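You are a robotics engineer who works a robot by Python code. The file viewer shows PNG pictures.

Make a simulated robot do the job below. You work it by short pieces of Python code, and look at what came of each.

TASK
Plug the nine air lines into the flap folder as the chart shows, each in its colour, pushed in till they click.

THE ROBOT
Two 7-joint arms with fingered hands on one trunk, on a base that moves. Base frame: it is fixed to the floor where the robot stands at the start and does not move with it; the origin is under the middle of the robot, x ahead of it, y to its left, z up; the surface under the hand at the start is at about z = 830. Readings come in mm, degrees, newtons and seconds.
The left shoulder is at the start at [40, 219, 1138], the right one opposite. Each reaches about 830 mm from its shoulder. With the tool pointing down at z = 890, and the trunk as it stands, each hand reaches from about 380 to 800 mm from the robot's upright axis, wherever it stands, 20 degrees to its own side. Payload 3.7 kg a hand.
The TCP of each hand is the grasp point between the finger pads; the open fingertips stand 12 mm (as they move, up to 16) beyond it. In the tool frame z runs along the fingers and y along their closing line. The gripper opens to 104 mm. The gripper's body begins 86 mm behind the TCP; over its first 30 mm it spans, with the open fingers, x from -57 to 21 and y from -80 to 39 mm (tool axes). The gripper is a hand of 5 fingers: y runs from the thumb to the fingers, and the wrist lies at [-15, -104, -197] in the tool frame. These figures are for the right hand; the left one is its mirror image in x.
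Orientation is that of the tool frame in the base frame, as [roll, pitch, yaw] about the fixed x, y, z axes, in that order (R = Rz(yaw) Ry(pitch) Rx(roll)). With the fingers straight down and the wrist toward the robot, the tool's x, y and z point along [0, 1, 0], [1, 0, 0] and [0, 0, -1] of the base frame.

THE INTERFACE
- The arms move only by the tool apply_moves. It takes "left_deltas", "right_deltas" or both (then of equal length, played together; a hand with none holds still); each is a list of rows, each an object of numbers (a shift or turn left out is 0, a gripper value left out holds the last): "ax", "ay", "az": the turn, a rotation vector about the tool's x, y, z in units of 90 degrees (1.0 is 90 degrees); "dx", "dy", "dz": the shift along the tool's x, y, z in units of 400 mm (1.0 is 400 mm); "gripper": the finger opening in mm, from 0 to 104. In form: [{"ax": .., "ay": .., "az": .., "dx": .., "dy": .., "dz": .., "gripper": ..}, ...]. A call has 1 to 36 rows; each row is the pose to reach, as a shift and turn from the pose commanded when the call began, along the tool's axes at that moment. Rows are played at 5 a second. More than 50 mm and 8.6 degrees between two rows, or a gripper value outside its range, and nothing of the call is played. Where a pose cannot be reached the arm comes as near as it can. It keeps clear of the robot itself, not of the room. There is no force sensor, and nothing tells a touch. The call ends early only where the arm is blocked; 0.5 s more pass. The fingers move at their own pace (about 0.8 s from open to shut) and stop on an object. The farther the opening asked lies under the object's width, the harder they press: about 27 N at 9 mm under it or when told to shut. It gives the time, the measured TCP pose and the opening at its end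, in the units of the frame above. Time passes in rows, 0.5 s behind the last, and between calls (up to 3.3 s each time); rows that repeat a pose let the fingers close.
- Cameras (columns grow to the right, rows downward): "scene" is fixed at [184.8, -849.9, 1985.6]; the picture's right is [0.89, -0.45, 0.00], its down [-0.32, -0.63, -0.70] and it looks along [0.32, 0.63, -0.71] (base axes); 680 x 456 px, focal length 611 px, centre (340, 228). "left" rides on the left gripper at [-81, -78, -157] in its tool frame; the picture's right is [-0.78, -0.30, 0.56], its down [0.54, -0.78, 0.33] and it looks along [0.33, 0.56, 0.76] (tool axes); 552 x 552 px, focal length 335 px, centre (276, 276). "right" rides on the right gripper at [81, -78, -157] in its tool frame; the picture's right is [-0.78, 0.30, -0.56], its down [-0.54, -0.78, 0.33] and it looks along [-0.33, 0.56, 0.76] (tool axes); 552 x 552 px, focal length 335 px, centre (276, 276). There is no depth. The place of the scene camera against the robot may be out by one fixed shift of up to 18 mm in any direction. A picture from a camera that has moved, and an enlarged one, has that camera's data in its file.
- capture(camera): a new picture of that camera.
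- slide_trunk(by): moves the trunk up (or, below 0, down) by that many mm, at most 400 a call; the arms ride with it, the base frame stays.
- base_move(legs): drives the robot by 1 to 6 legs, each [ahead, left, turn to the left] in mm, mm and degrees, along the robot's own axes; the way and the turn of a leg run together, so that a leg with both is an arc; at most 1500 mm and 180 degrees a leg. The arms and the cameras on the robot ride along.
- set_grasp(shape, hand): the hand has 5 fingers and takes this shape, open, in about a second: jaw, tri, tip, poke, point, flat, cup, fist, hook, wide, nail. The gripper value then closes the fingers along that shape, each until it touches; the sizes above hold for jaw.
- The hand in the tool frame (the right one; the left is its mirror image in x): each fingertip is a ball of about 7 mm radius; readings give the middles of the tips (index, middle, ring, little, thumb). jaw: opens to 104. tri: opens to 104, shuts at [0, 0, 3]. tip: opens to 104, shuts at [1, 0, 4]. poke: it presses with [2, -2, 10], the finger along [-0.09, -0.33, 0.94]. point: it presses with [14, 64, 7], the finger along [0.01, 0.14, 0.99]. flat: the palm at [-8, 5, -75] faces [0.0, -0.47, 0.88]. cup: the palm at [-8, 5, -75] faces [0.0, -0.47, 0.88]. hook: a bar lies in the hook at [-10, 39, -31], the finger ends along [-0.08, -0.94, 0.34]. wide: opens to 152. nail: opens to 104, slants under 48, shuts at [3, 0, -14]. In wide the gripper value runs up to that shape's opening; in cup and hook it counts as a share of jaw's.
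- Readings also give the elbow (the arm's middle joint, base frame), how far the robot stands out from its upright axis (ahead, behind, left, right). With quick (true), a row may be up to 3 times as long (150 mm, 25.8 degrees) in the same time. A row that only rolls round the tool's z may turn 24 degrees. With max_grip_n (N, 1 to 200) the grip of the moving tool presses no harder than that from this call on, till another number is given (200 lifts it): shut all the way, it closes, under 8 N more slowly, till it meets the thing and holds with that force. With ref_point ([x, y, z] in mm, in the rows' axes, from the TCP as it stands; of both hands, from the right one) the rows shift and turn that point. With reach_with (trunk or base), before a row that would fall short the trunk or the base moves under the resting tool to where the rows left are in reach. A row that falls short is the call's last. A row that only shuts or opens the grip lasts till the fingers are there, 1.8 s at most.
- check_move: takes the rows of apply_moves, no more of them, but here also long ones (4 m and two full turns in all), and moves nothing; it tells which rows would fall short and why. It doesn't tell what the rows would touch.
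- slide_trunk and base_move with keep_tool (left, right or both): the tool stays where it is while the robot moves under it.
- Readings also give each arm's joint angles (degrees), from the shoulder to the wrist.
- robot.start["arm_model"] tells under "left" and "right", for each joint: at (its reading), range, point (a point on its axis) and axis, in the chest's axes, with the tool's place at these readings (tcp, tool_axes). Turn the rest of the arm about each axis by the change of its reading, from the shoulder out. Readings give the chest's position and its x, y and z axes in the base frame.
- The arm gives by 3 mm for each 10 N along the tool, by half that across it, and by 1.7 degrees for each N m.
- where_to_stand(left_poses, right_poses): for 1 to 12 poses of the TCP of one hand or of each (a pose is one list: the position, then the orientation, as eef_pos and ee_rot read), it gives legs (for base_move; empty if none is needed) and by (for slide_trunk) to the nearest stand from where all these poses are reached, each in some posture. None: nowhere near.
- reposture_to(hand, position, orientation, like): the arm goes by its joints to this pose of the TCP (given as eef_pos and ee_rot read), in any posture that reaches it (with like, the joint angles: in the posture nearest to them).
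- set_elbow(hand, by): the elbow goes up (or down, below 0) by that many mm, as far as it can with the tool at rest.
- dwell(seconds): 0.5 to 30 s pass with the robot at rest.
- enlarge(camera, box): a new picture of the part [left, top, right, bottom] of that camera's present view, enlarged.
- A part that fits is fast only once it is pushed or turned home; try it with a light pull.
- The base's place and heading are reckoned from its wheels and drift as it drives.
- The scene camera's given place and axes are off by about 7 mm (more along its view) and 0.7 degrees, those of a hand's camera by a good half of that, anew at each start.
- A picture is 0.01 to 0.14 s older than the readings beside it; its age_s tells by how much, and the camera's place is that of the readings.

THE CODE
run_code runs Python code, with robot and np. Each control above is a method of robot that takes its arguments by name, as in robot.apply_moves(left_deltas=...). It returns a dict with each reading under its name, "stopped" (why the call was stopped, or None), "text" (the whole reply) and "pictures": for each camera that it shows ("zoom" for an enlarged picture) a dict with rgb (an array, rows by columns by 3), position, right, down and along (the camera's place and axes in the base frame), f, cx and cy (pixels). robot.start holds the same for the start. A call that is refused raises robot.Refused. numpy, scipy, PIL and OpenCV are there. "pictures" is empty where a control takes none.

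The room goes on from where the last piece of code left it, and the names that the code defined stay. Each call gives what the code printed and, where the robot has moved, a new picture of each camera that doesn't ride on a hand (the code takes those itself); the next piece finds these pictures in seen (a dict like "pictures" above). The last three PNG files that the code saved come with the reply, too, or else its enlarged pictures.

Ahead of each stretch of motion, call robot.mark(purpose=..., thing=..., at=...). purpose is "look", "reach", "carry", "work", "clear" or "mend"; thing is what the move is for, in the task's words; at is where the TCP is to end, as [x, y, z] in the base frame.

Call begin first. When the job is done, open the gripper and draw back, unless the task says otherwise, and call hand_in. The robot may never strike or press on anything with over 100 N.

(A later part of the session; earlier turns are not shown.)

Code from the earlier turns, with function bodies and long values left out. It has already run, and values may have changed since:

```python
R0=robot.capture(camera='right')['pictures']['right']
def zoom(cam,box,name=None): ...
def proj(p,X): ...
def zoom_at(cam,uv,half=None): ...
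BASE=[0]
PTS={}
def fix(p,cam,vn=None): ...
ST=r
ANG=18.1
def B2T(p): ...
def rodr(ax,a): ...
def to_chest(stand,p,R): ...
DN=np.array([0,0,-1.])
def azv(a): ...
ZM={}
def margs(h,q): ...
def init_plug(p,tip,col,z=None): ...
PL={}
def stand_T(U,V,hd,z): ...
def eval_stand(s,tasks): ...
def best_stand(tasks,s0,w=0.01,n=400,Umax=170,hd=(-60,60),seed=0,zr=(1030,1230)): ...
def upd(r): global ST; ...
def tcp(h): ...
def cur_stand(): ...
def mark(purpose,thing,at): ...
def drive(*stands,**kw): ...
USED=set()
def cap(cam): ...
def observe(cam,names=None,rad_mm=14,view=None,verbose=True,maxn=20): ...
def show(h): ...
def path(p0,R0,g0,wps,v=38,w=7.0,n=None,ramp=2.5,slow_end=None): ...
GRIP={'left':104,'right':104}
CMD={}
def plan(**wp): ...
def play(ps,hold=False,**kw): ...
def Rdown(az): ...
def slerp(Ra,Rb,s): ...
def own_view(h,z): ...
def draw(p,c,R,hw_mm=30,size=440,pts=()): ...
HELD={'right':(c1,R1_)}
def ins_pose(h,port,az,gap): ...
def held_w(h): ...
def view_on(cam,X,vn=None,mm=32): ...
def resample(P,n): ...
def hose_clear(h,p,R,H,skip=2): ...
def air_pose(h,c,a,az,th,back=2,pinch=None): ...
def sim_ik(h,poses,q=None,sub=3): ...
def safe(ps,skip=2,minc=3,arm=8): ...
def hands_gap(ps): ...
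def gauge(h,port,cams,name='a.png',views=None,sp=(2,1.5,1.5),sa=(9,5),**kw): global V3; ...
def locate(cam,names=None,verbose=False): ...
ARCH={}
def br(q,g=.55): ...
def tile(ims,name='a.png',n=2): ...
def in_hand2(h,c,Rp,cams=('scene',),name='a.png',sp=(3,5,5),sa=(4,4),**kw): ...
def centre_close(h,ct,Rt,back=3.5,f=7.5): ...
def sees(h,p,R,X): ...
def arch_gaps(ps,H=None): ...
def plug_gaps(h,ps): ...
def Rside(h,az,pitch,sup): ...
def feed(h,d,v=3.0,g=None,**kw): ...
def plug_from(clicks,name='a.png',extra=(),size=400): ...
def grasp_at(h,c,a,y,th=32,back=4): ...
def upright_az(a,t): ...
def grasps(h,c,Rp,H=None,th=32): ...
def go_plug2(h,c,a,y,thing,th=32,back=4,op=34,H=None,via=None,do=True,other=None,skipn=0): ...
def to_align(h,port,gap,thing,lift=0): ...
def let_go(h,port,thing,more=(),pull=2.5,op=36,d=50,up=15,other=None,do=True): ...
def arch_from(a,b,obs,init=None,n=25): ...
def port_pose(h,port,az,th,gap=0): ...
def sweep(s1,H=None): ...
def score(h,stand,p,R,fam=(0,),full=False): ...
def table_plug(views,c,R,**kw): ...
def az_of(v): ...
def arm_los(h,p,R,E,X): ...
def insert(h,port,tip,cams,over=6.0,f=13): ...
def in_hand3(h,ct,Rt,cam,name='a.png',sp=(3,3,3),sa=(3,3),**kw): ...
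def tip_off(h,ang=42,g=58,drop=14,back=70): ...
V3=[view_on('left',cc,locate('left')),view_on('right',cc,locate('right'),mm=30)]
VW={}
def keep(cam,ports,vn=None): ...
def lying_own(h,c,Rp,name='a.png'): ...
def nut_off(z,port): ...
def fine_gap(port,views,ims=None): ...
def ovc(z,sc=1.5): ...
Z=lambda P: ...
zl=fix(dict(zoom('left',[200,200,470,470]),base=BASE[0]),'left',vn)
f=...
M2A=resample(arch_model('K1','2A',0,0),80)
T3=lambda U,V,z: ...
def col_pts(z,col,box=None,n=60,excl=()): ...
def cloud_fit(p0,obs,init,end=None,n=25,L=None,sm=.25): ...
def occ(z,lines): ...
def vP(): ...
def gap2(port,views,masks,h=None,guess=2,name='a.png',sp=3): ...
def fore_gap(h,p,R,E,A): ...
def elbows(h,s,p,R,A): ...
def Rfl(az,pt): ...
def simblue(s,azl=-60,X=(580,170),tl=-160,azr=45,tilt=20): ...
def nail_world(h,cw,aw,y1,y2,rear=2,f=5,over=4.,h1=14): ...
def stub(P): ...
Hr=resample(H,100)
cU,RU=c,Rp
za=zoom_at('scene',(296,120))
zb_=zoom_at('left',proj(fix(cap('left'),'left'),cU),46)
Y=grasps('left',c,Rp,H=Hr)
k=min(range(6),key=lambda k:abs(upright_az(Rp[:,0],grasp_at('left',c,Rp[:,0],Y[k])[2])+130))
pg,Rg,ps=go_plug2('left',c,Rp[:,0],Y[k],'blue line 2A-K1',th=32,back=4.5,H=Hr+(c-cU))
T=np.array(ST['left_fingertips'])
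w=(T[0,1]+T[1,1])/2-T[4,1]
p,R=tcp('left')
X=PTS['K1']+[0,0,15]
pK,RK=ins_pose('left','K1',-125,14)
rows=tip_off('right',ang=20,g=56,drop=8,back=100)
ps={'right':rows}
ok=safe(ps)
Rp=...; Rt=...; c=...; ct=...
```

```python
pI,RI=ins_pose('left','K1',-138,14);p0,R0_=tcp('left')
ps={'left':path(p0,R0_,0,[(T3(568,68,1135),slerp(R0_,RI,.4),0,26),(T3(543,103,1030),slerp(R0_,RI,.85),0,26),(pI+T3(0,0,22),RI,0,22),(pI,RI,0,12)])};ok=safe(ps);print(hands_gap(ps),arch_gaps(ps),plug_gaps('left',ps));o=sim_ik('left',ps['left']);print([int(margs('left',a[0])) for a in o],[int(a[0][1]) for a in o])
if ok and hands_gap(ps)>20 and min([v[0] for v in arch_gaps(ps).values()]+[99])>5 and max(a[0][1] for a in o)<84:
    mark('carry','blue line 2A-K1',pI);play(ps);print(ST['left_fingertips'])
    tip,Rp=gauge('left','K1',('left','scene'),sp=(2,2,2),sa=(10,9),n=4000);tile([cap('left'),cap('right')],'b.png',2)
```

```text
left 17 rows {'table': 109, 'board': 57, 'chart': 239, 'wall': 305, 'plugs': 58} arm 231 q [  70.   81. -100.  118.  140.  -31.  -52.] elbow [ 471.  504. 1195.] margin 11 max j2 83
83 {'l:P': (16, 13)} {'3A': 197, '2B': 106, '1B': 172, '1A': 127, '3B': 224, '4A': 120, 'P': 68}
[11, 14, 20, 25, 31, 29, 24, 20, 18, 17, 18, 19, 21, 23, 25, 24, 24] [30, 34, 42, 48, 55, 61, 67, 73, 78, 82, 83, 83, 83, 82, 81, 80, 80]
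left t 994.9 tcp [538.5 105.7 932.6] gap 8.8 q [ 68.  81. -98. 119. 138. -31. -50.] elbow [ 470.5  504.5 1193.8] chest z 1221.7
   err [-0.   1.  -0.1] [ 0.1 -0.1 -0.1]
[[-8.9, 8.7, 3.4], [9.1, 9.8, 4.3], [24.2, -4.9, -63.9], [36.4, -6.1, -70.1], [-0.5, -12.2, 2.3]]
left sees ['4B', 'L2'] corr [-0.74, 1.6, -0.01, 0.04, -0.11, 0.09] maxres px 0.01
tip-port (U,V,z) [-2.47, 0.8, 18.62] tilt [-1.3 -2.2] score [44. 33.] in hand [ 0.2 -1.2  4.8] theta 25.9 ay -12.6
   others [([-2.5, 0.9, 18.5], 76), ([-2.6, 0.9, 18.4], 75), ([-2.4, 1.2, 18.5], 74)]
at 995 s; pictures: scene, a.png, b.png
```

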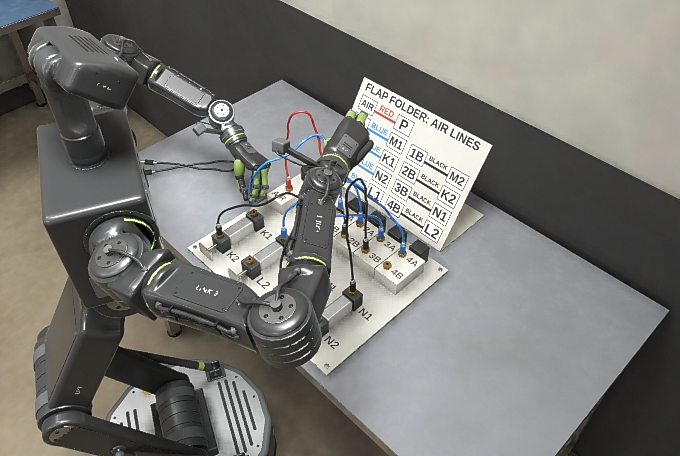

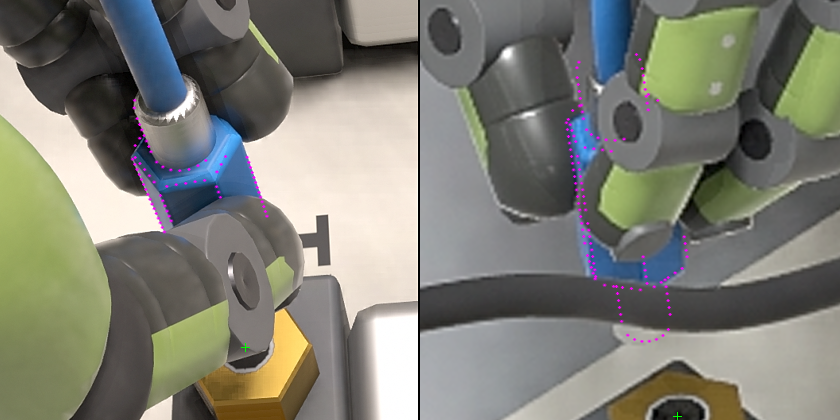

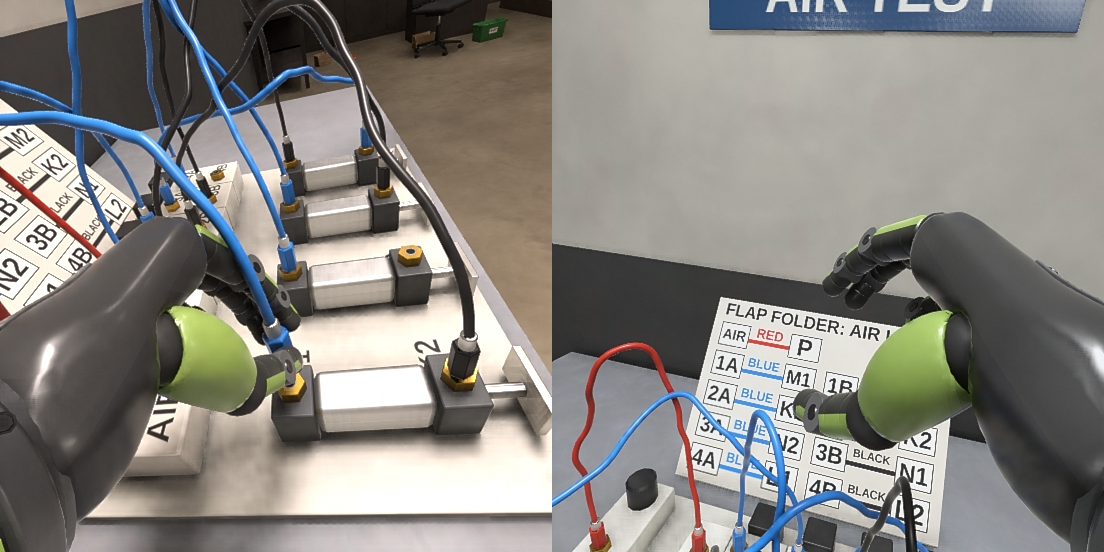

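```python
to_align('left','K1',3.5,'blue plug into K1');tip,Rp=gauge('left','K1',('left','scene'),sp=(1.5,1.2,1.2),sa=(4,4));print([nut_off(z,'K1') for z in V3],[z['f']/((PTS['K1']-z['position'])@z['along']) for z in V3])
```

```text
left 3 rows {'table': 95, 'board': 43, 'chart': 231, 'wall': 415, 'plugs': 51} arm 224 q [ 68.  79. -99. 117. 134. -29. -48.] elbow [ 477.  501. 1190.] margin 26 max j2 80
305 {'l:P': (32, 14)}
left t 996.0 tcp [539.5 104.6 918.3] gap 8.8 q [  71.   79. -102.  118.  134.  -28.  -48.] elbow [ 474.2  503.1 1193.9] chest z 1223.4
   err [-0.8  0.9  0.7] [-0.2  0.   0. ]
left sees ['4B', 'L2'] corr [-1.84, 2.05, 0.13, 0.04, -0.04, 0.08] maxres px 0.01
tip-port (U,V,z) [-0.92, 1.5, 2.03] tilt [-1.6  3.2] score [44. 47.] in hand [ 1.5 -0.7  6.8] theta 25.3 ay -16.1
   others [([-0.9, 1.5, 2.0], 91), ([-0.9, 1.4, 2.1], 90), ([-1.1, 0.7, 2.5], 78)]
[(array([-0.1,  1.1]), np.float64(14.467059135437012)), (array([ 0.2, -0.4]), np.float64(18.691495895385742))] [np.float64(7.826902612306026), np.float64(2.2971119099489523)]
at 996 s; pictures: scene, a.png
```

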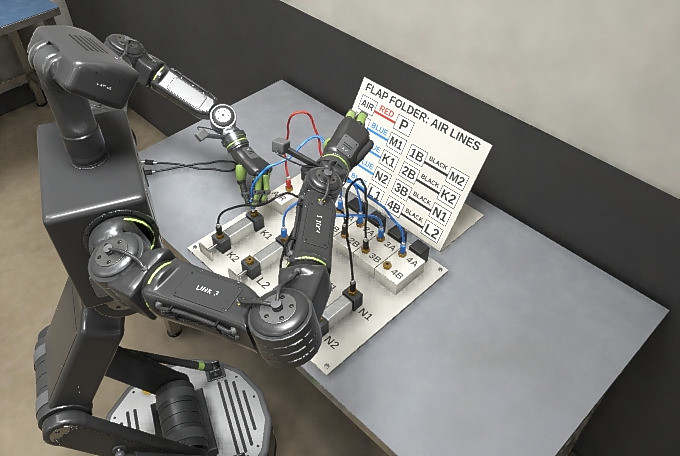

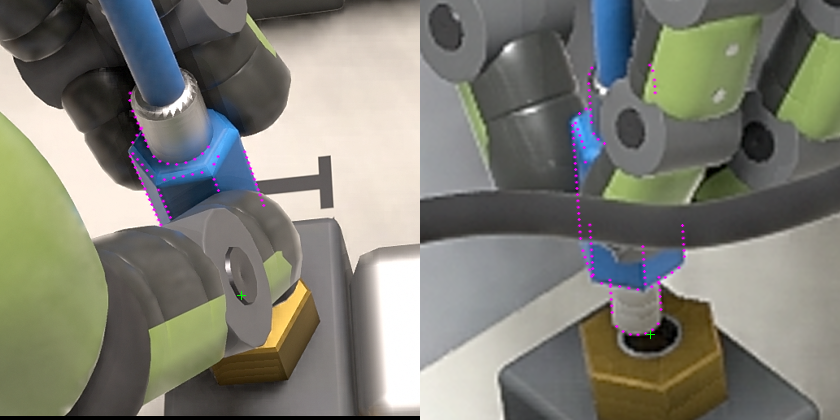

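```python
to_align('left','K1',2.2,'blue plug into K1');tip,Rp=gauge('left','K1',('left','scene'),sp=(1.5,1.2,1.2),sa=(3,3),name='c.png');e=tip-PTS['K1']
if np.hypot(*e[:2])<1.6 and np.degrees(np.arccos(-Rp[2,0]))<2.8: insert('left','K1',tip,('left','scene'))
```

```text
left 2 rows {'table': 94, 'board': 43, 'chart': 233, 'wall': 418, 'plugs': 53} arm 219 q [  67.   80. -100.  117.  142.  -28.  -59.] elbow [ 471.  504. 1192.] margin 21 max j2 80
313 {'l:P': (36, 14)}
left t 997.1 tcp [539.8 102.8 917.8] gap 8.8 q [  68.   80. -100.  118.  140.  -27.  -57.] elbow [ 471.6  507.5 1191.7] chest z 1223.4
   err [ 0.3 -2.2 -0.7] [0.1 0.1 0. ]
left sees ['4B', 'L2'] corr [-1.42, 1.77, -0.34, 0.1, -0.02, 0.06] maxres px 0.01
tip-port (U,V,z) [-0.92, 0.39, 2.63] tilt [-0.1  0.2] score [44. 52.] in hand [ 0.4 -3.   5.3] theta 25.2 ay -16.2
   others [([-0.9, 0.2, 2.7], 96), ([-0.9, 0.3, 2.7], 95), ([-0.8, 0.1, 2.6], 90)]
tcp [539.9 103.8 910.8] lag [-0.5 -0.8  2. ] tips [-8.9, 8.7, 3.4] [9.1, 9.8, 4.3] [-0.5, -12.2, 2.3]
left sees ['4B', 'L2'] corr [-2.29, 1.59, -0.06, 0.08, 0.07, 0.07] maxres px 0.01
tip-port (U,V,z) [-0.19, 0.07, -4.3] tilt [-1.2  1.3] score [43. 38.] in hand [ 1.1 -1.   5.6] theta 24.4 ay -17.4
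   others [([-0.2, 0.0, -4.3], 81), ([-0.4, -2.6, -3.3], 68), ([-0.1, -1.7, -3.7], 63)]
tcp [539.  103.3 898.4] lag [ 0.3 -0.1  5.2] tips [-8.2, 8.3, 3.8] [9.3, 9.7, 2.9] [-4.3, -9.7, 1.5]
left sees ['4B', 'L2'] corr [-2.31, 1.84, -0.32, 0.06, -0.04, -0.02] maxres px 0.01
K1 gap 0.62 tilt [-1.   3.6] score [39. 20.] [np.float64(0.8), np.float64(4.6)]
at 1000 s; pictures: scene, c.png, b.png, a.png
```

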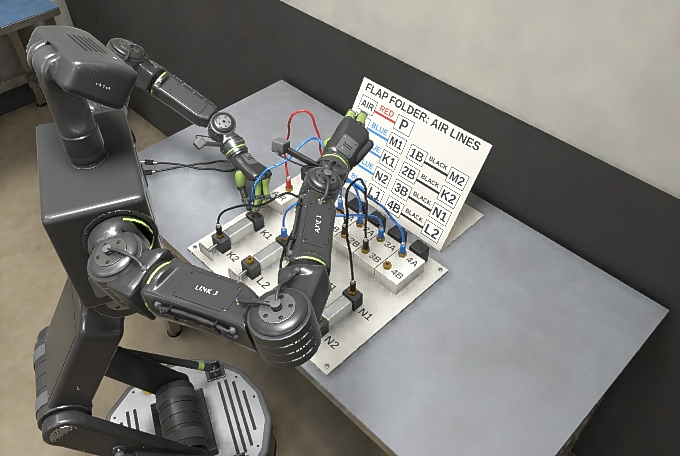

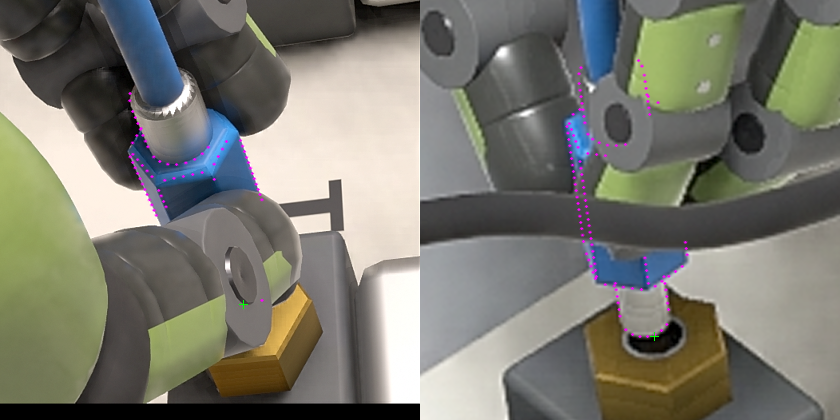

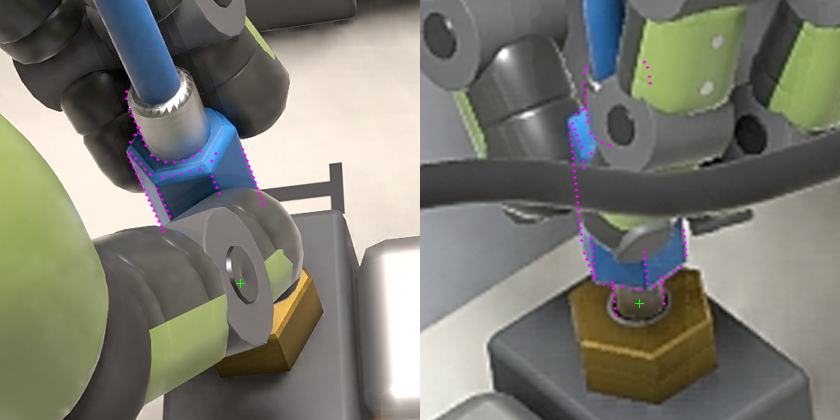

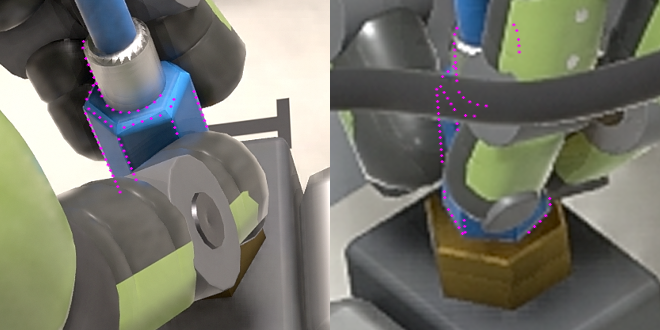

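```python
feed('left',T3(-.6,2.6,-.8));V_=[view_on(c_,PTS['K1']+[0,0,13],locate(c_) if c_!='scene' else None) for c_ in ('left','scene')];g=gap2('K1',V_,[None]*2,'left',guess=.4,sp=.9)
```

```text
tcp [540.5 102.9 897.1] lag [ 2.5 -3.1  4.7] rot [-0.  -0.2 -0. ] tips [-8.2, 8.3, 3.8] [9.3, 9.7, 2.9] [-4.0, -8.7, 1.2]
left sees ['4B', 'L2'] corr [-1.41, 2.04, -0.09, 0.01, -0.16, 0.07] maxres px 0.01
K1 gap -0.38 front [-0.2 -0.4 -0.4] tilt [0.2 1.2] score [48. 26.] [np.float64(-0.4), np.float64(-0.6), np.float64(-0.6)]
in hand [-1.4 -1.   2.6]
at 1001 s; pictures: scene, a.png
```

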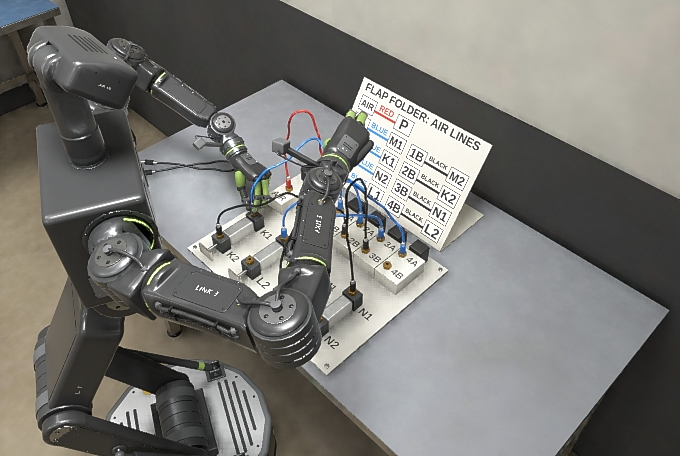

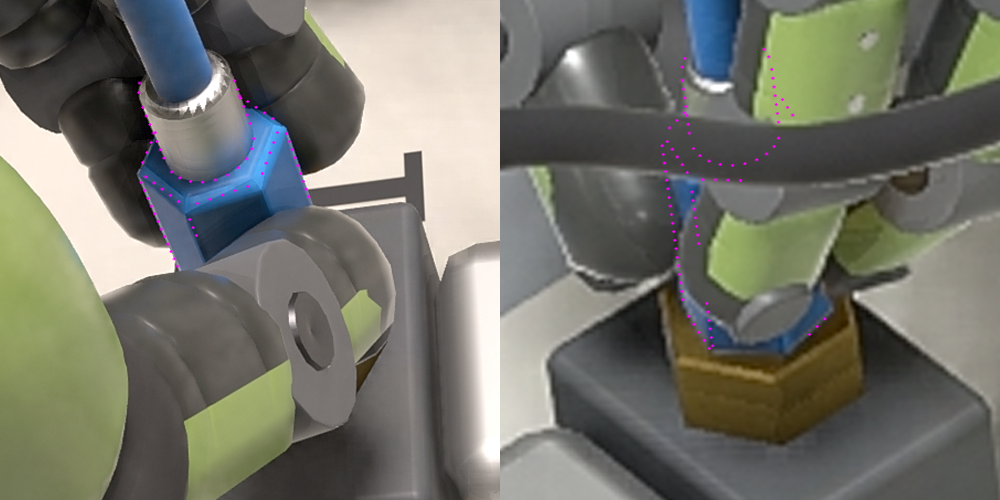

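```python
USED.add('K1');cK,RK_=PL['KC2'];azK=az_of(RK_[:,0]);pkK=(cK+[0,0,-14],Rdown(azK-90))
t4=('right',[port_pose('right','4B',78,35)],(0,));tL=('right',[port_pose('right','L2',t,28) for t in (30,45)],(0,));tH=('left',[(T3(645,-255,1225),Rside('left',a_,20,-55)) for a_ in (-45,-60)],(0,))
a_=azv(225+ANG)*np.cos(np.radians(38))+DN*np.sin(np.radians(38));ax=np.cross(DN,a_);Rr_=rodr(ax/np.linalg.norm(ax),np.arccos(a_@DN));tG=('right',[(T3(560,-335,1165),Rr_@air_pose('right',cK,DN,t,31)[1]) for t in (100,115)],(0,))
s,sc=best_stand([t4,tL,tH,tG],(30,-130,5,1222),n=260,hd=(-30,40),zr=(1190,1226));print(s.round(),sc)
for s in [(30,-130,5,1222),(60,-130,10,1222),(50,-100,15,1222),(60,-180,20,1222)]: print(s,np.round(eval_stand(s,[t4,tL,tH,tG])))
for s in [(60,200,25,1222),(60,150,25,1222),(60,120,35,1222),(30,200,15,1222),(100,150,35,1222)]: print(s,'pick',score('right',stand_T(*s),*pkK,full=True))
```

```text
[ 107.   30.  -19. 1226.] [59. 15. 41. 15.]
(30, -130, 5, 1222) [55.  2. 35. 16.]
(60, -130, 10, 1222) [43. -2. 27.  6.]
(50, -100, 15, 1222) [42.  6. -8. -1.]
(60, -180, 20, 1222) [35. -4. 12. -0.]
(60, 200, 25, 1222) pick (np.float64(26.341170725425712), array([ 57.6,   7.5, -87.3,  81.1,  29.8, -58.2,  52.5]))
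(60, 150, 25, 1222) pick (np.float64(-0.20487265409332167), array([ 59.6,  -2.1, -87.8,  67.5,  32.8, -54.8,  50. ]))
(60, 120, 35, 1222) pick (np.float64(19.769961475364966), array([ 64.7,   5.1, -93.5,  70.3,  35. , -54.2,  60.8]))
(30, 200, 15, 1222) pick (np.float64(-7.922818324820696), array([ 59.8,  -4.9, -88.6,  65.1,  38. , -50.5,  39.7]))
(100, 150, 35, 1222) pick (np.float64(30.176878947615393), array([ 57.3,   8.9, -87.3,  83.1,  25.7, -63.8,  62.7]))
at 1001 s; pictures: none, as the robot has not moved
```

```python
def wrel(h,s,p,R):
    pc,Rc=to_chest(stand_T(*s),p,R);return (pc+Rc@ZM[h]['wt']).round().astype(int).tolist()
tG2=('right',[(T3(505,-345,1150),Rr_@air_pose('right',cK,DN,t,31)[1]) for t in (100,115)],(0,))
for s in [(20,-50,0,1222),(0,-30,0,1222),(20,0,0,1222),(20,-20,-8,1222),(0,-60,5,1222),(20,30,8,1222),(-20,-20,0,1222)]:
    print(s,np.round(eval_stand(s,[t4,tH,tG,tG2])),'L2',[(t,int(score('right',stand_T(*s),*port_pose('right','L2',t,28))),wrel('right',s,*port_pose('right','L2',t,28))) for t in (15,30,45,60)])
```

```text
(20, -50, 0, 1222) [60. 18. 14.  8.] L2 [(15, -7, [274, 104, -153]), (30, -1, [259, 68, -153]), (45, 7, [255, 29, -153]), (60, 20, [260, -10, -153])]
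(0, -30, 0, 1222) [55.  3.  7. 10.] L2 [(15, -2, [294, 84, -153]), (30, 0, [279, 48, -153]), (45, 10, [275, 9, -153]), (60, 24, [280, -30, -153])]
(20, 0, 0, 1222) [61. -8. 14.  7.] L2 [(15, 4, [274, 54, -153]), (30, 2, [259, 18, -153]), (45, 13, [255, -21, -153]), (60, 18, [260, -60, -153])]
(20, -20, -8, 1222) [48. 34. -0. 17.] L2 [(15, -8, [260, 112, -153]), (30, 1, [251, 74, -153]), (45, 12, [252, 35, -153]), (60, 25, [263, -3, -153])]
(0, -60, 5, 1222) [61. -2. 14.  8.] L2 [(15, -1, [303, 88, -153]), (30, 1, [285, 53, -153]), (45, 7, [277, 15, -153]), (60, 20, [280, -24, -153])]
(20, 30, 8, 1222) [ 58. -57.   6.   2.] L2 [(15, 9, [275, -15, -153]), (30, 7, [256, -49, -153]), (45, 13, [246, -86, -153]), (60, 9, [246, -126, -153])]
(-20, -20, 0, 1222) [ 42.  -8. -99.  12.] L2 [(15, 0, [314, 74, -153]), (30, 2, [299, 38, -153]), (45, 13, [295, -1, -153]), (60, 27, [300, -40, -153])]
at 1001 s; pictures: none, as the robot has not moved
```

```python
p,R=tcp('left');Rw=Rside('left',-75,35,0)
more=[(T3(585,215,1010),slerp(R,Rw,.2),36,30),(T3(665,205,1260),Rw,36,36)]
ps=let_go('left','K1','blue line 2A-K1',more=more,d=34,up=16,do=False);o=sim_ik('left',ps['left']);print([int(margs('left',a[0])) for a in o],[int(a[0][1]) for a in o]);print([hose_clear('left',a,b,ARCH['P'],0)[0] for a,b,_ in ps['left']])
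```

```text
left 26 rows {'table': 71, 'board': 21, 'chart': 211, 'wall': 362, 'plugs': 32} arm 199 q [ 27. 145. -29. 131. 163.  -6.  36.] elbow [ 271.  464. 1457.] margin 1 max j2 144
326 {'l:P': (24, 14)}
[18, 19, 19, 19, 19, 19, 19, 18, 17, 14, 10, 8, 7, 6, 5, 4, 4, 4, 4, 4, 2, 1, 1, 1, 1, 1] [77, 77, 77, 77, 77, 77, 78, 78, 80, 83, 88, 93, 98, 101, 105, 109, 112, 115, 118, 121, 124, 128, 133, 139, 143, 144]
[37, 36, 36, 36, 36, 36, 34, 28, 24, 32, 50, 61, 72, 85, 93, 102, 112, 118, 121, 125, 130, 139, 148, 158, 165, 168]
at 1001 s; pictures: scene
```

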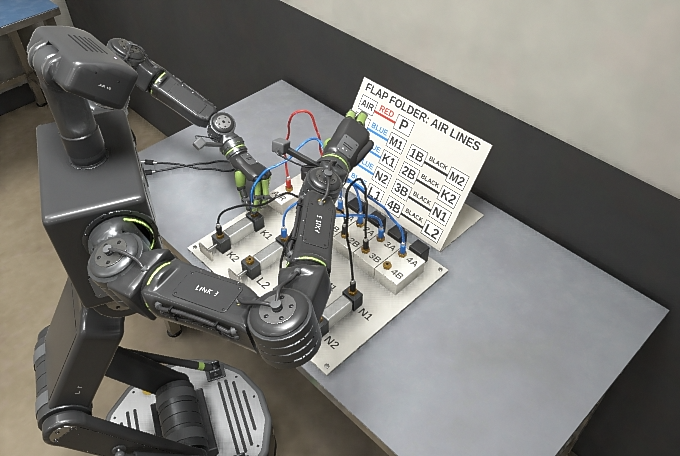

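```python
for more in ([(T3(625,205,965),R,36,28),(T3(735,215,1090),slerp(R,Rw,.3),36,36),(T3(760,130,1265),Rw,36,36)],
             [(T3(630,200,965),R,36,28),(T3(750,205,1100),slerp(R,Rw,.15),36,36),(T3(770,120,1265),slerp(R,Rw,.6),36,36)]):
    ps=let_go('left','K1','blue line 2A-K1',more=more,d=34,up=16,do=False);o=sim_ik('left',ps['left']);print([int(margs('left',a[0])) for a in o],[int(a[0][1]) for a in o]);print([hose_clear('left',a,b,ARCH['P'],0)[0] for a,b,_ in ps['left']])
```

```text
left 29 rows {'table': 71, 'board': 21, 'chart': 187, 'wall': 255, 'plugs': 34} arm 199 q [101.  79. -74. 115.  72. -59. 101.] elbow [ 480.  498. 1245.] margin 10 max j2 88
286 {'l:P': (25, 14)}
[18, 19, 19, 19, 19, 19, 19, 18, 17, 15, 14, 13, 12, 11, 10, 10, 11, 13, 16, 19, 25, 33, 43, 40, 36, 33, 30, 29, 28] [77, 77, 77, 77, 77, 77, 78, 78, 80, 81, 83, 85, 86, 86, 86, 86, 84, 84, 85, 86, 87, 88, 88, 87, 86, 84, 81, 79, 78]
[37, 36, 36, 36, 36, 36, 34, 30, 25, 26, 36, 44, 45, 51, 64, 83, 102, 120, 132, 140, 145, 147, 147, 147, 146, 146, 146, 146, 146]
left 26 rows {'table': 71, 'board': 21, 'chart': 167, 'wall': 227, 'plugs': 34} arm 199 q [108.  75. -86.  95. 114. -47.  34.] elbow [ 493.  487. 1256.] margin 12 max j2 85
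288 {'l:P': (25, 13)}
[18, 19, 19, 19, 19, 19, 19, 18, 17, 15, 14, 13, 12, 12, 12, 13, 14, 15, 16, 18, 21, 26, 33, 42, 48, 48] [77, 77, 77, 77, 77, 77, 78, 79, 80, 81, 83, 84, 85, 84, 83, 81, 79, 76, 75, 76, 76, 77, 77, 76, 75, 75]
[37, 36, 36, 36, 36, 36, 35, 30, 25, 25, 34, 40, 40, 44, 57, 76, 96, 116, 132, 145, 147, 145, 142, 143, 146, 148]
at 1001 s; pictures: scene
```

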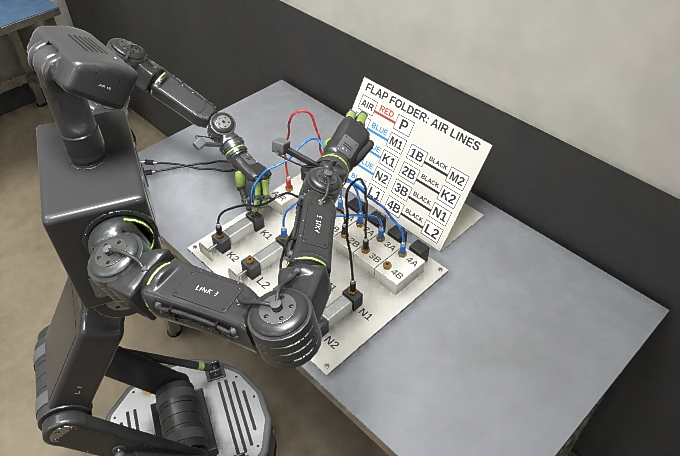

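```python
ps=let_go('left','K1','blue line 2A-K1',more=more,d=34,up=16,do=True)
VW['K1']=[];keep('scene',['K1']);keep('left',['K1']);keep('right',['K1']);ims=[];print(fine_gap('K1',VW['K1'],ims));tile(ims,'a.png',3);tile([ovc(fix(cap('left'),'left')),ovc(fix(cap('right'),'right'))],'b.png',2)
```

```text
left 26 rows {'table': 71, 'board': 21, 'chart': 167, 'wall': 227, 'plugs': 34} arm 199 q [108.  75. -86.  95. 114. -47.  34.] elbow [ 493.  487. 1256.] margin 12 max j2 85
288 {'l:P': (25, 13)}
left t 1007.1 tcp [ 771.2  119.6 1265.6] gap 34.9 q [109.  75. -85.  96. 113. -48.  36.] elbow [ 494.8  488.1 1253.2] chest z 1221.0
   err [ 1.2 -0.4  0.6] [-0.1  0.3  0.1]
K1 kept scene 1576
K1 front [[0.17, 0.15, -0.98], [0.03, -0.08, -0.7], [-0.05, -0.19, -0.6]] tilt [-0.3  1.5] [66.]
-0.9807100365231918
at 1007 s; pictures: scene, a.png, b.png
```

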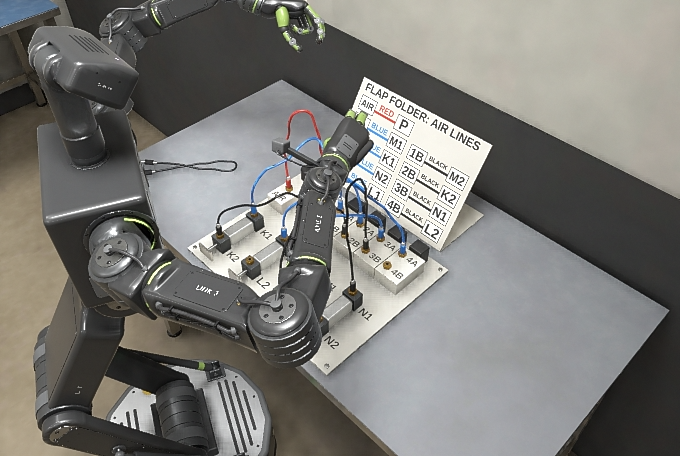

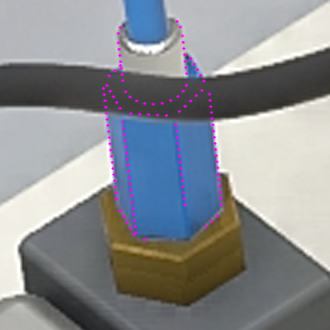

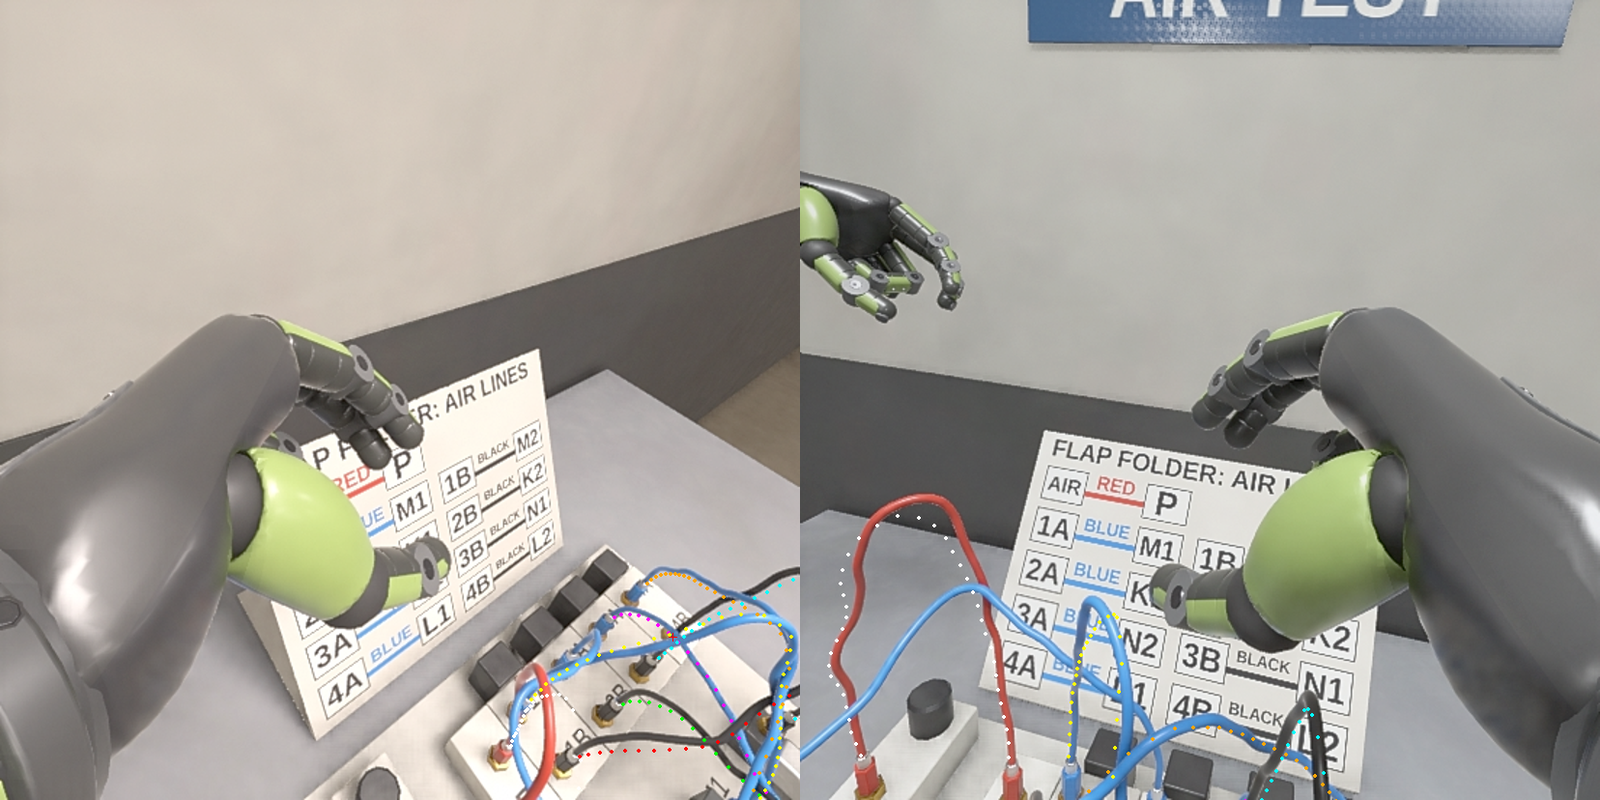

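```python
fr_,fl_,fs_=fix(cap('right'),'right'),fix(cap('left'),'left'),fix(cap('scene'),'scene');k_=552/800
ARCH['2A']=arch_from('K1','2A',[(fr_,np.array([(5,750),(60,705),(105,630),(170,589),(215,615),(275,675),(315,695)])*k_),(fs_,[(253,196),(258,178),(270,166),(282,160)]),(fl_,np.array([(525,795),(514,745),(520,700),(560,675),(598,640)])*k_)],init=[M2A+T3(15,15,0)*np.sin(np.linspace(0,np.pi,80))[:,None]])
zs_=fix(zoom('scene',[240,100,405,210]),'scene');Hred=cloud_fit(PTS['AIR']+[0,0,40],[(zs_,col_pts(zs_,'red',(150,20,345,310),60)),(fr_,col_pts(fr_,'red',(10,330,155,520),60))],ARCH['P'],end=PTS['P']+[0,0,40]);ARCH['P']=resample(Hred,80)
S3=(60,200,25)
if sweep(S3)>10:
    mark('reach','black line 4B-L2',cK+[0,0,34]);r=drive(S3);CMD.clear();show('left');show('right');observe('left');observe('right')
    tile([cap('left'),cap('right')],'b.png',2)
```

```text
K1 2A cost [95] [[549, 102, 958], [568, 97, 993], [597, 82, 1016], [632, 65, 1028], [669, 63, 1045], [700, 44, 1061], [701, 5, 1060], [699, -29, 1039], [698, -64, 1018], [700, -96, 995], [704, -113, 959]]
cost 47 [[668, 113, 923], [667, 115, 963], [663, 113, 1002], [662, 104, 1041], [668, 93, 1079], [674, 89, 1118], [695, 65, 1140], [702, 37, 1117], [700, 19, 1081], [696, 10, 1042], [693, 3, 1002], [693, -2, 963], [693, -1, 923]]
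sweep room/arch/forearm {'left': [233, 136, 270], 'right': [286, 75, 116]}
legs [[-104.8, 139.4, 49.1]] -> [  58.6  200.7   25.9 1221.8]
left t 1010.2 tcp [ 411.6  698.9 1265.9] gap 34.9 q [108.  76. -85.  96. 113. -47.  36.] elbow [ -49.   728.2 1256.3] chest z 1221.8
right t 1010.2 tcp [ 509.8  401.9 1229.3] gap 54.4 q [ 107.   53. -100.  119.   29.  -14.  104.] elbow [ 475.5 -113.2 1276.7] chest z 1221.8
left []
right []
at 1010 s; pictures: scene, b.png
```

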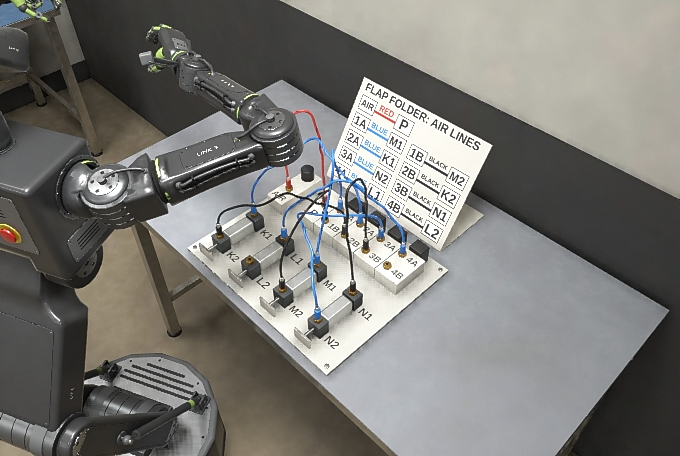

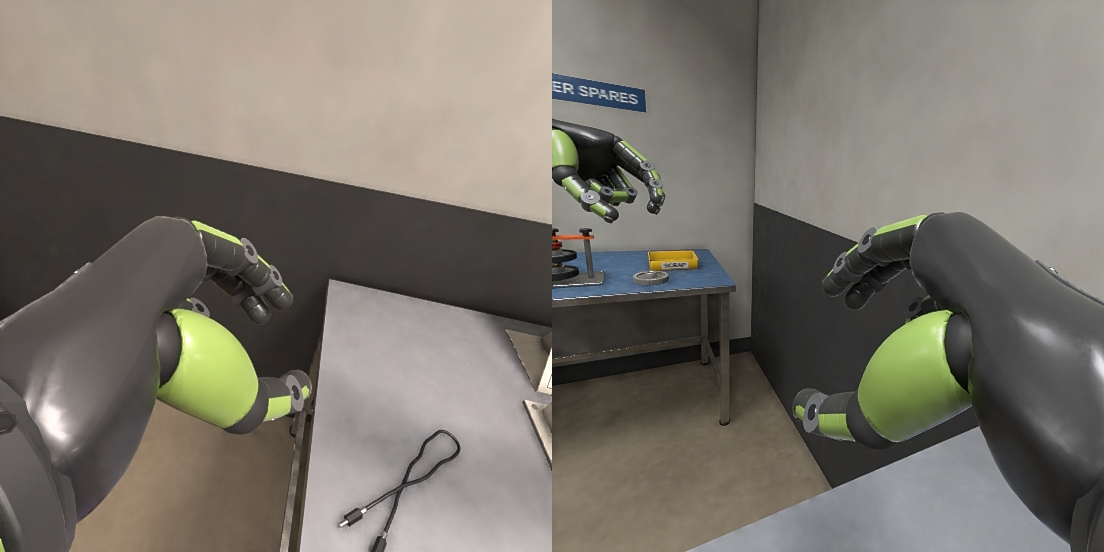

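```python
zl=fix(dict(zoom('left',[325,460,417,552]),base=BASE[0]),'left');f=table_plug([zl],*init_plug(zl,*[proj(zl,PL['KC1'][0]+PL['KC1'][1][:,0]*s_) for s_ in (25,-22)]));tile([br(zl,.7),draw(zl,*PL['KC1'],40,size=552)],'c.png',2);print(B2T(f[0]),B2T(PL['KC1'][0]),np.round(f[2]))
```

```text
Traceback (most recent call last):
  File "code512", line 1, in <module>
    zl=fix(dict(zoom('left',[325,460,417,552]),base=BASE[0]),'left');f=table_plug([zl],*init_plug(zl,*[proj(zl,PL['KC1'][0]+PL['KC1'][1][:,0]*s_) for s_ in (25,-22)]));tile([br(zl,.7),draw(zl,*PL['KC1'],40,size=552)],'c.png',2);print(B2T(f[0]),B2T(PL['KC1'][0]),np.round(f[2]))
                                                                                                                                                                                                                                                                               ~^^^
IndexError: tuple index out of range
at 1010 s; pictures: c.png
```

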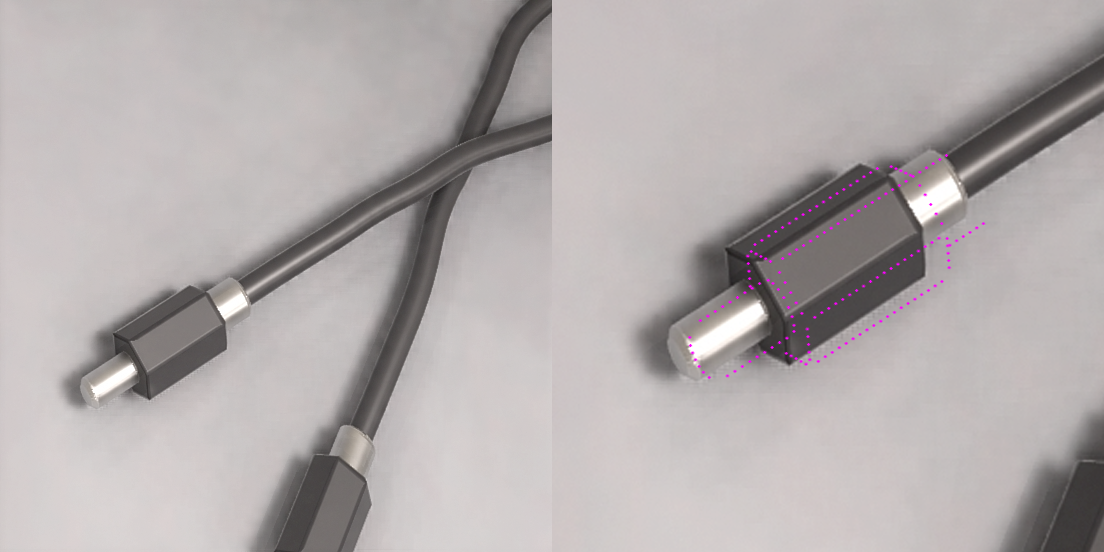

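```python
print(B2T(f[0]-PL['KC1'][0]));cK=PL['KC2'][0]+(f[0]-PL['KC1'][0])*[1,1,0];Rd=Rdown(azK-90);hv=cK-RK_[:,0]*2+[0,0,34]
upd(robot.set_grasp(shape='nail',hand='right'));GRIP['right']=ST['right_finger_gap'];p,R=tcp('right')
ps=plan(right=[(T3(468,480,1010),slerp(R,Rd,.85),36),(hv,Rd,26,22)]);ok=safe(ps);o=sim_ik('right',ps['right']);A=np.vstack(list(ARCH.values()));fg=min(fore_gap('right',a[0],a[1],e[1],A) for a,e in zip(ps['right'],o));print(arch_gaps(ps),hands_gap(ps),fg,[int(margs('right',a[0])) for a in o])
if ok and fg>15:
    play(ps);print(ST['right_fingertips']);ct,Rt=lying_own('right',cK,RK_,name='b.png');ct2,Rt2=in_hand2('right',cK,RK_,cams=('left','scene'),sp=(2,2,1),sa=(3,3),rolls=(0,15,30,45),n=2400)
```

```text
[-0.6  3.1 -0.1]
right 16 rows {'table': 46, 'board': 264, 'chart': 444, 'wall': 493, 'plugs': 263} arm 237 q [  97.   -3. -132.   86.   50.  -36.   91.] elbow [ 460.  186. 1249.] margin 15 max j2 51
{} 240 144 [25, 25, 26, 28, 30, 27, 23, 20, 20, 19, 18, 17, 16, 15, 15, 15]
right t 1015.5 tcp [456.8 498.5 862.9] gap 26.7 q [  88.    5. -118.   88.   46.  -46.   78.] elbow [ 477.2  150.  1199.4] chest z 1221.2
   err [ 0.8 -1.5  1.1] [-0.1 -0.2  0.1]
[[2.2, 21.5, -13.9], [-8.6, -4.1, -47.4], [-25.1, -6.8, -56.3], [-36.5, -7.5, -62.8], [2.0, -20.8, -14.9]]
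own [ 2.5  0.9 37.5] expected [ 3.6  0.8 35.1] [67.] roll 8.0
in hand [ 3.1  0.6 36.2] theta -94.9 ay -6.9 | pinch is back 0.1 off-axis 33.2 side 0.6 score [56. 62.  0.] off [[0.0, 0.0, -0.0], [-0.3, -0.5, -0.0], [-0.0, -0.0, 0.0]]
    {'index': [0.9, -50.0, 20.9], 'middle': [-3.8, -84.3, -4.7], 'thumb': [5.9, -51.0, -21.4]}
at 1016 s; pictures: scene, b.png, a.png
```

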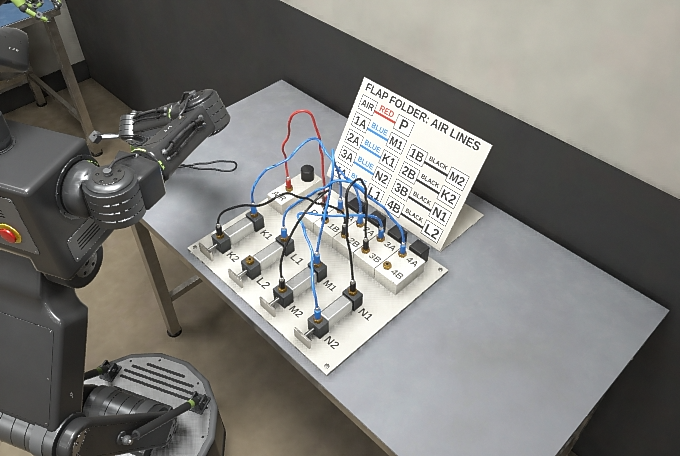

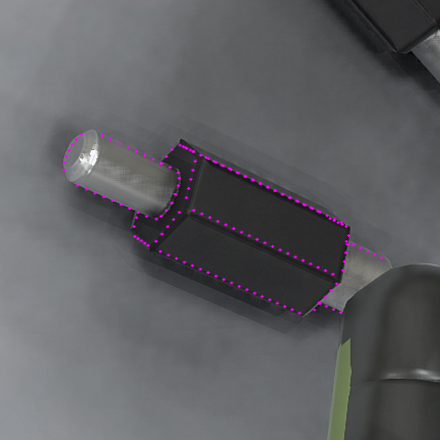

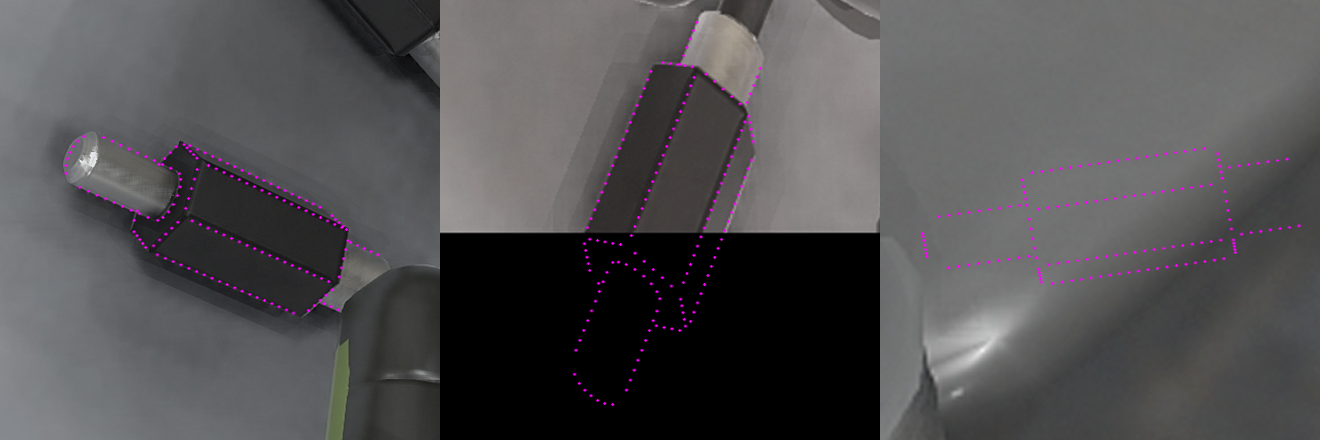

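```python
p,R=tcp('right');print(Rt[:,0].round(2).tolist(),Rt2[:,0].round(2).tolist());aw=R@(Rt[:,0]+Rt2[:,0]);aw[2]=0;aw/=np.linalg.norm(aw);Rn=Rdown(az_of(aw)-90);cw=p+R@(ct*.35+ct2*.65);print(B2T(cw),az_of(aw))
T=np.array(ST['right_fingertips']);m=(T[0]+T[4])/2;m[1]=0;q0=cw-aw*2+[0,0,4-6.7]-Rn@m;y=Rn[:,1];a=q0+y*(-5.5)+[0,0,10];q=q0+y*(-9.5);g=GRIP['right']
rows=[(p+(a-p)*s,slerp(R,Rn,min(1,s*1.3)),g) for s in (.2,.55,.85,1)]+[(a+(q-a)*s,Rn,g) for s in (.4,.75,1)]+[(q,Rn,0)]
mark('reach','black line 4B-L2',cw);play({'right':rows},hold=True,max_grip_n=5);T=np.array(ST['right_fingertips']);w=T[0,1]-T[4,1];print(T[0],T[4],'apart',w)
if 22<w<31:
    mark('carry','black line 4B-L2',T3(540,410,1470));play({'right':[(q+[0,0,z_],Rn,0) for z_ in (3,6,10,17,25,33,41,47)]});T=np.array(ST['right_fingertips']);print(T[0],T[4])
tile([br(zoom_at('right',proj(own_view('right',R0),np.array([0,0,-12.])),70)),br(zoom('left',[300,400,480,552]))],'a.png',2)
```

```text
[0.99, -0.1, -0.04] [0.99, -0.12, -0.09]
[454.9 500.6 826.3] 153.2
right t 1017.9 tcp [455.7 493.  811.8] gap 18.3 q [  79.    6. -117.   83.   41.  -40.   71.] elbow [ 477.9  139.8 1154.7] chest z 1222.5
   err [1.4 2.7 2.6] [ 0.3  0.1 -0.1]
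[  3.5  16.  -14.3] [  2.1 -16.  -15.2] apart 32.0
at 1018 s; pictures: scene, a.png
```

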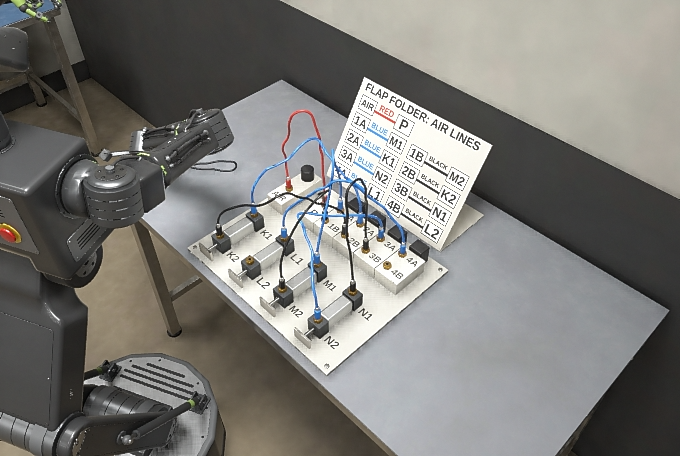

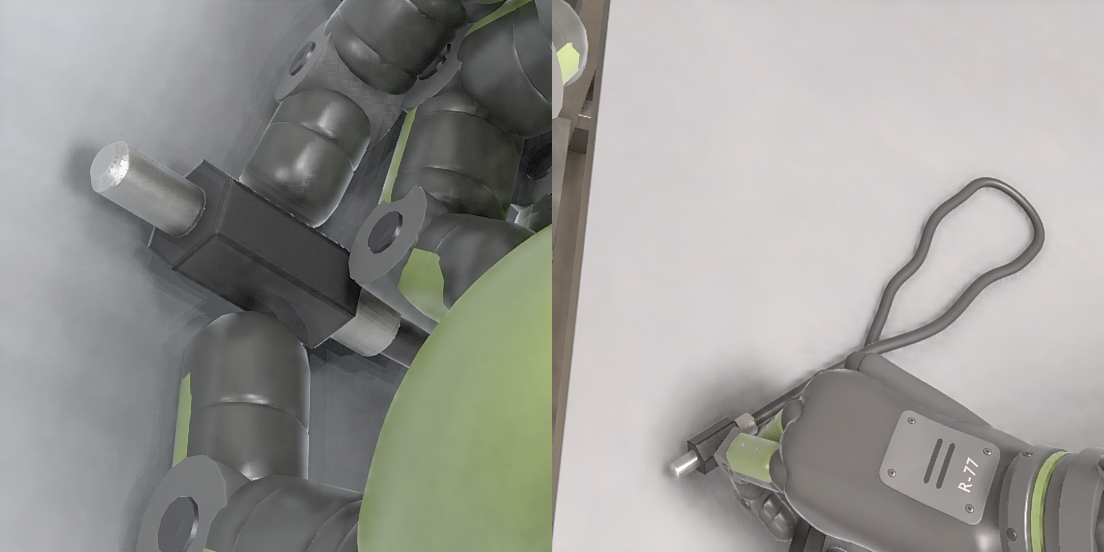

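```python
mark('carry','black line 4B-L2',T3(540,410,1470));play({'right':[(q+[0,0,z_],Rn,0) for z_ in (1.5,2.8,3.8)]},hold=True);T=np.array(ST['right_fingertips']);w=T[0,1]-T[4,1];print(T[0],T[4],w)
if 21<w<29.5:
    play({'right':[(q+[0,0,z_],Rn,0) for z_ in (6,10,17,25,33,41,47)]});T=np.array(ST['right_fingertips']);print(T[0],T[4])
tile([br(zoom_at('right',proj(own_view('right',R0),np.array([0,0,-12.])),70)),br(zoom('left',[300,400,480,552]))],'a.png',2)
```

```text
right t 1019.3 tcp [454.7 491.8 812.5] gap 10.2 q [  79.    6. -117.   83.   41.  -40.   71.] elbow [ 475.5  138.4 1154.2] chest z 1222.5
   err [ 0.4  1.5 -0.5] [-0.  -0.1 -0.3]
[  3.2  10.8 -13.7] [  1.8 -13.1 -15.1] 23.9
right t 1021.1 tcp [454.1 491.9 855.4] gap 9.1 q [  84.    8. -116.   88.   46.  -43.   70.] elbow [ 486.2  133.6 1186.8] chest z 1224.0
   err [-0.2  1.6 -0.8] [ 0.  -0.  -0.3]
[  4.5  11.2 -14.2] [  2.3 -14.1 -15.1]
at 1021 s; pictures: scene, a.png
```

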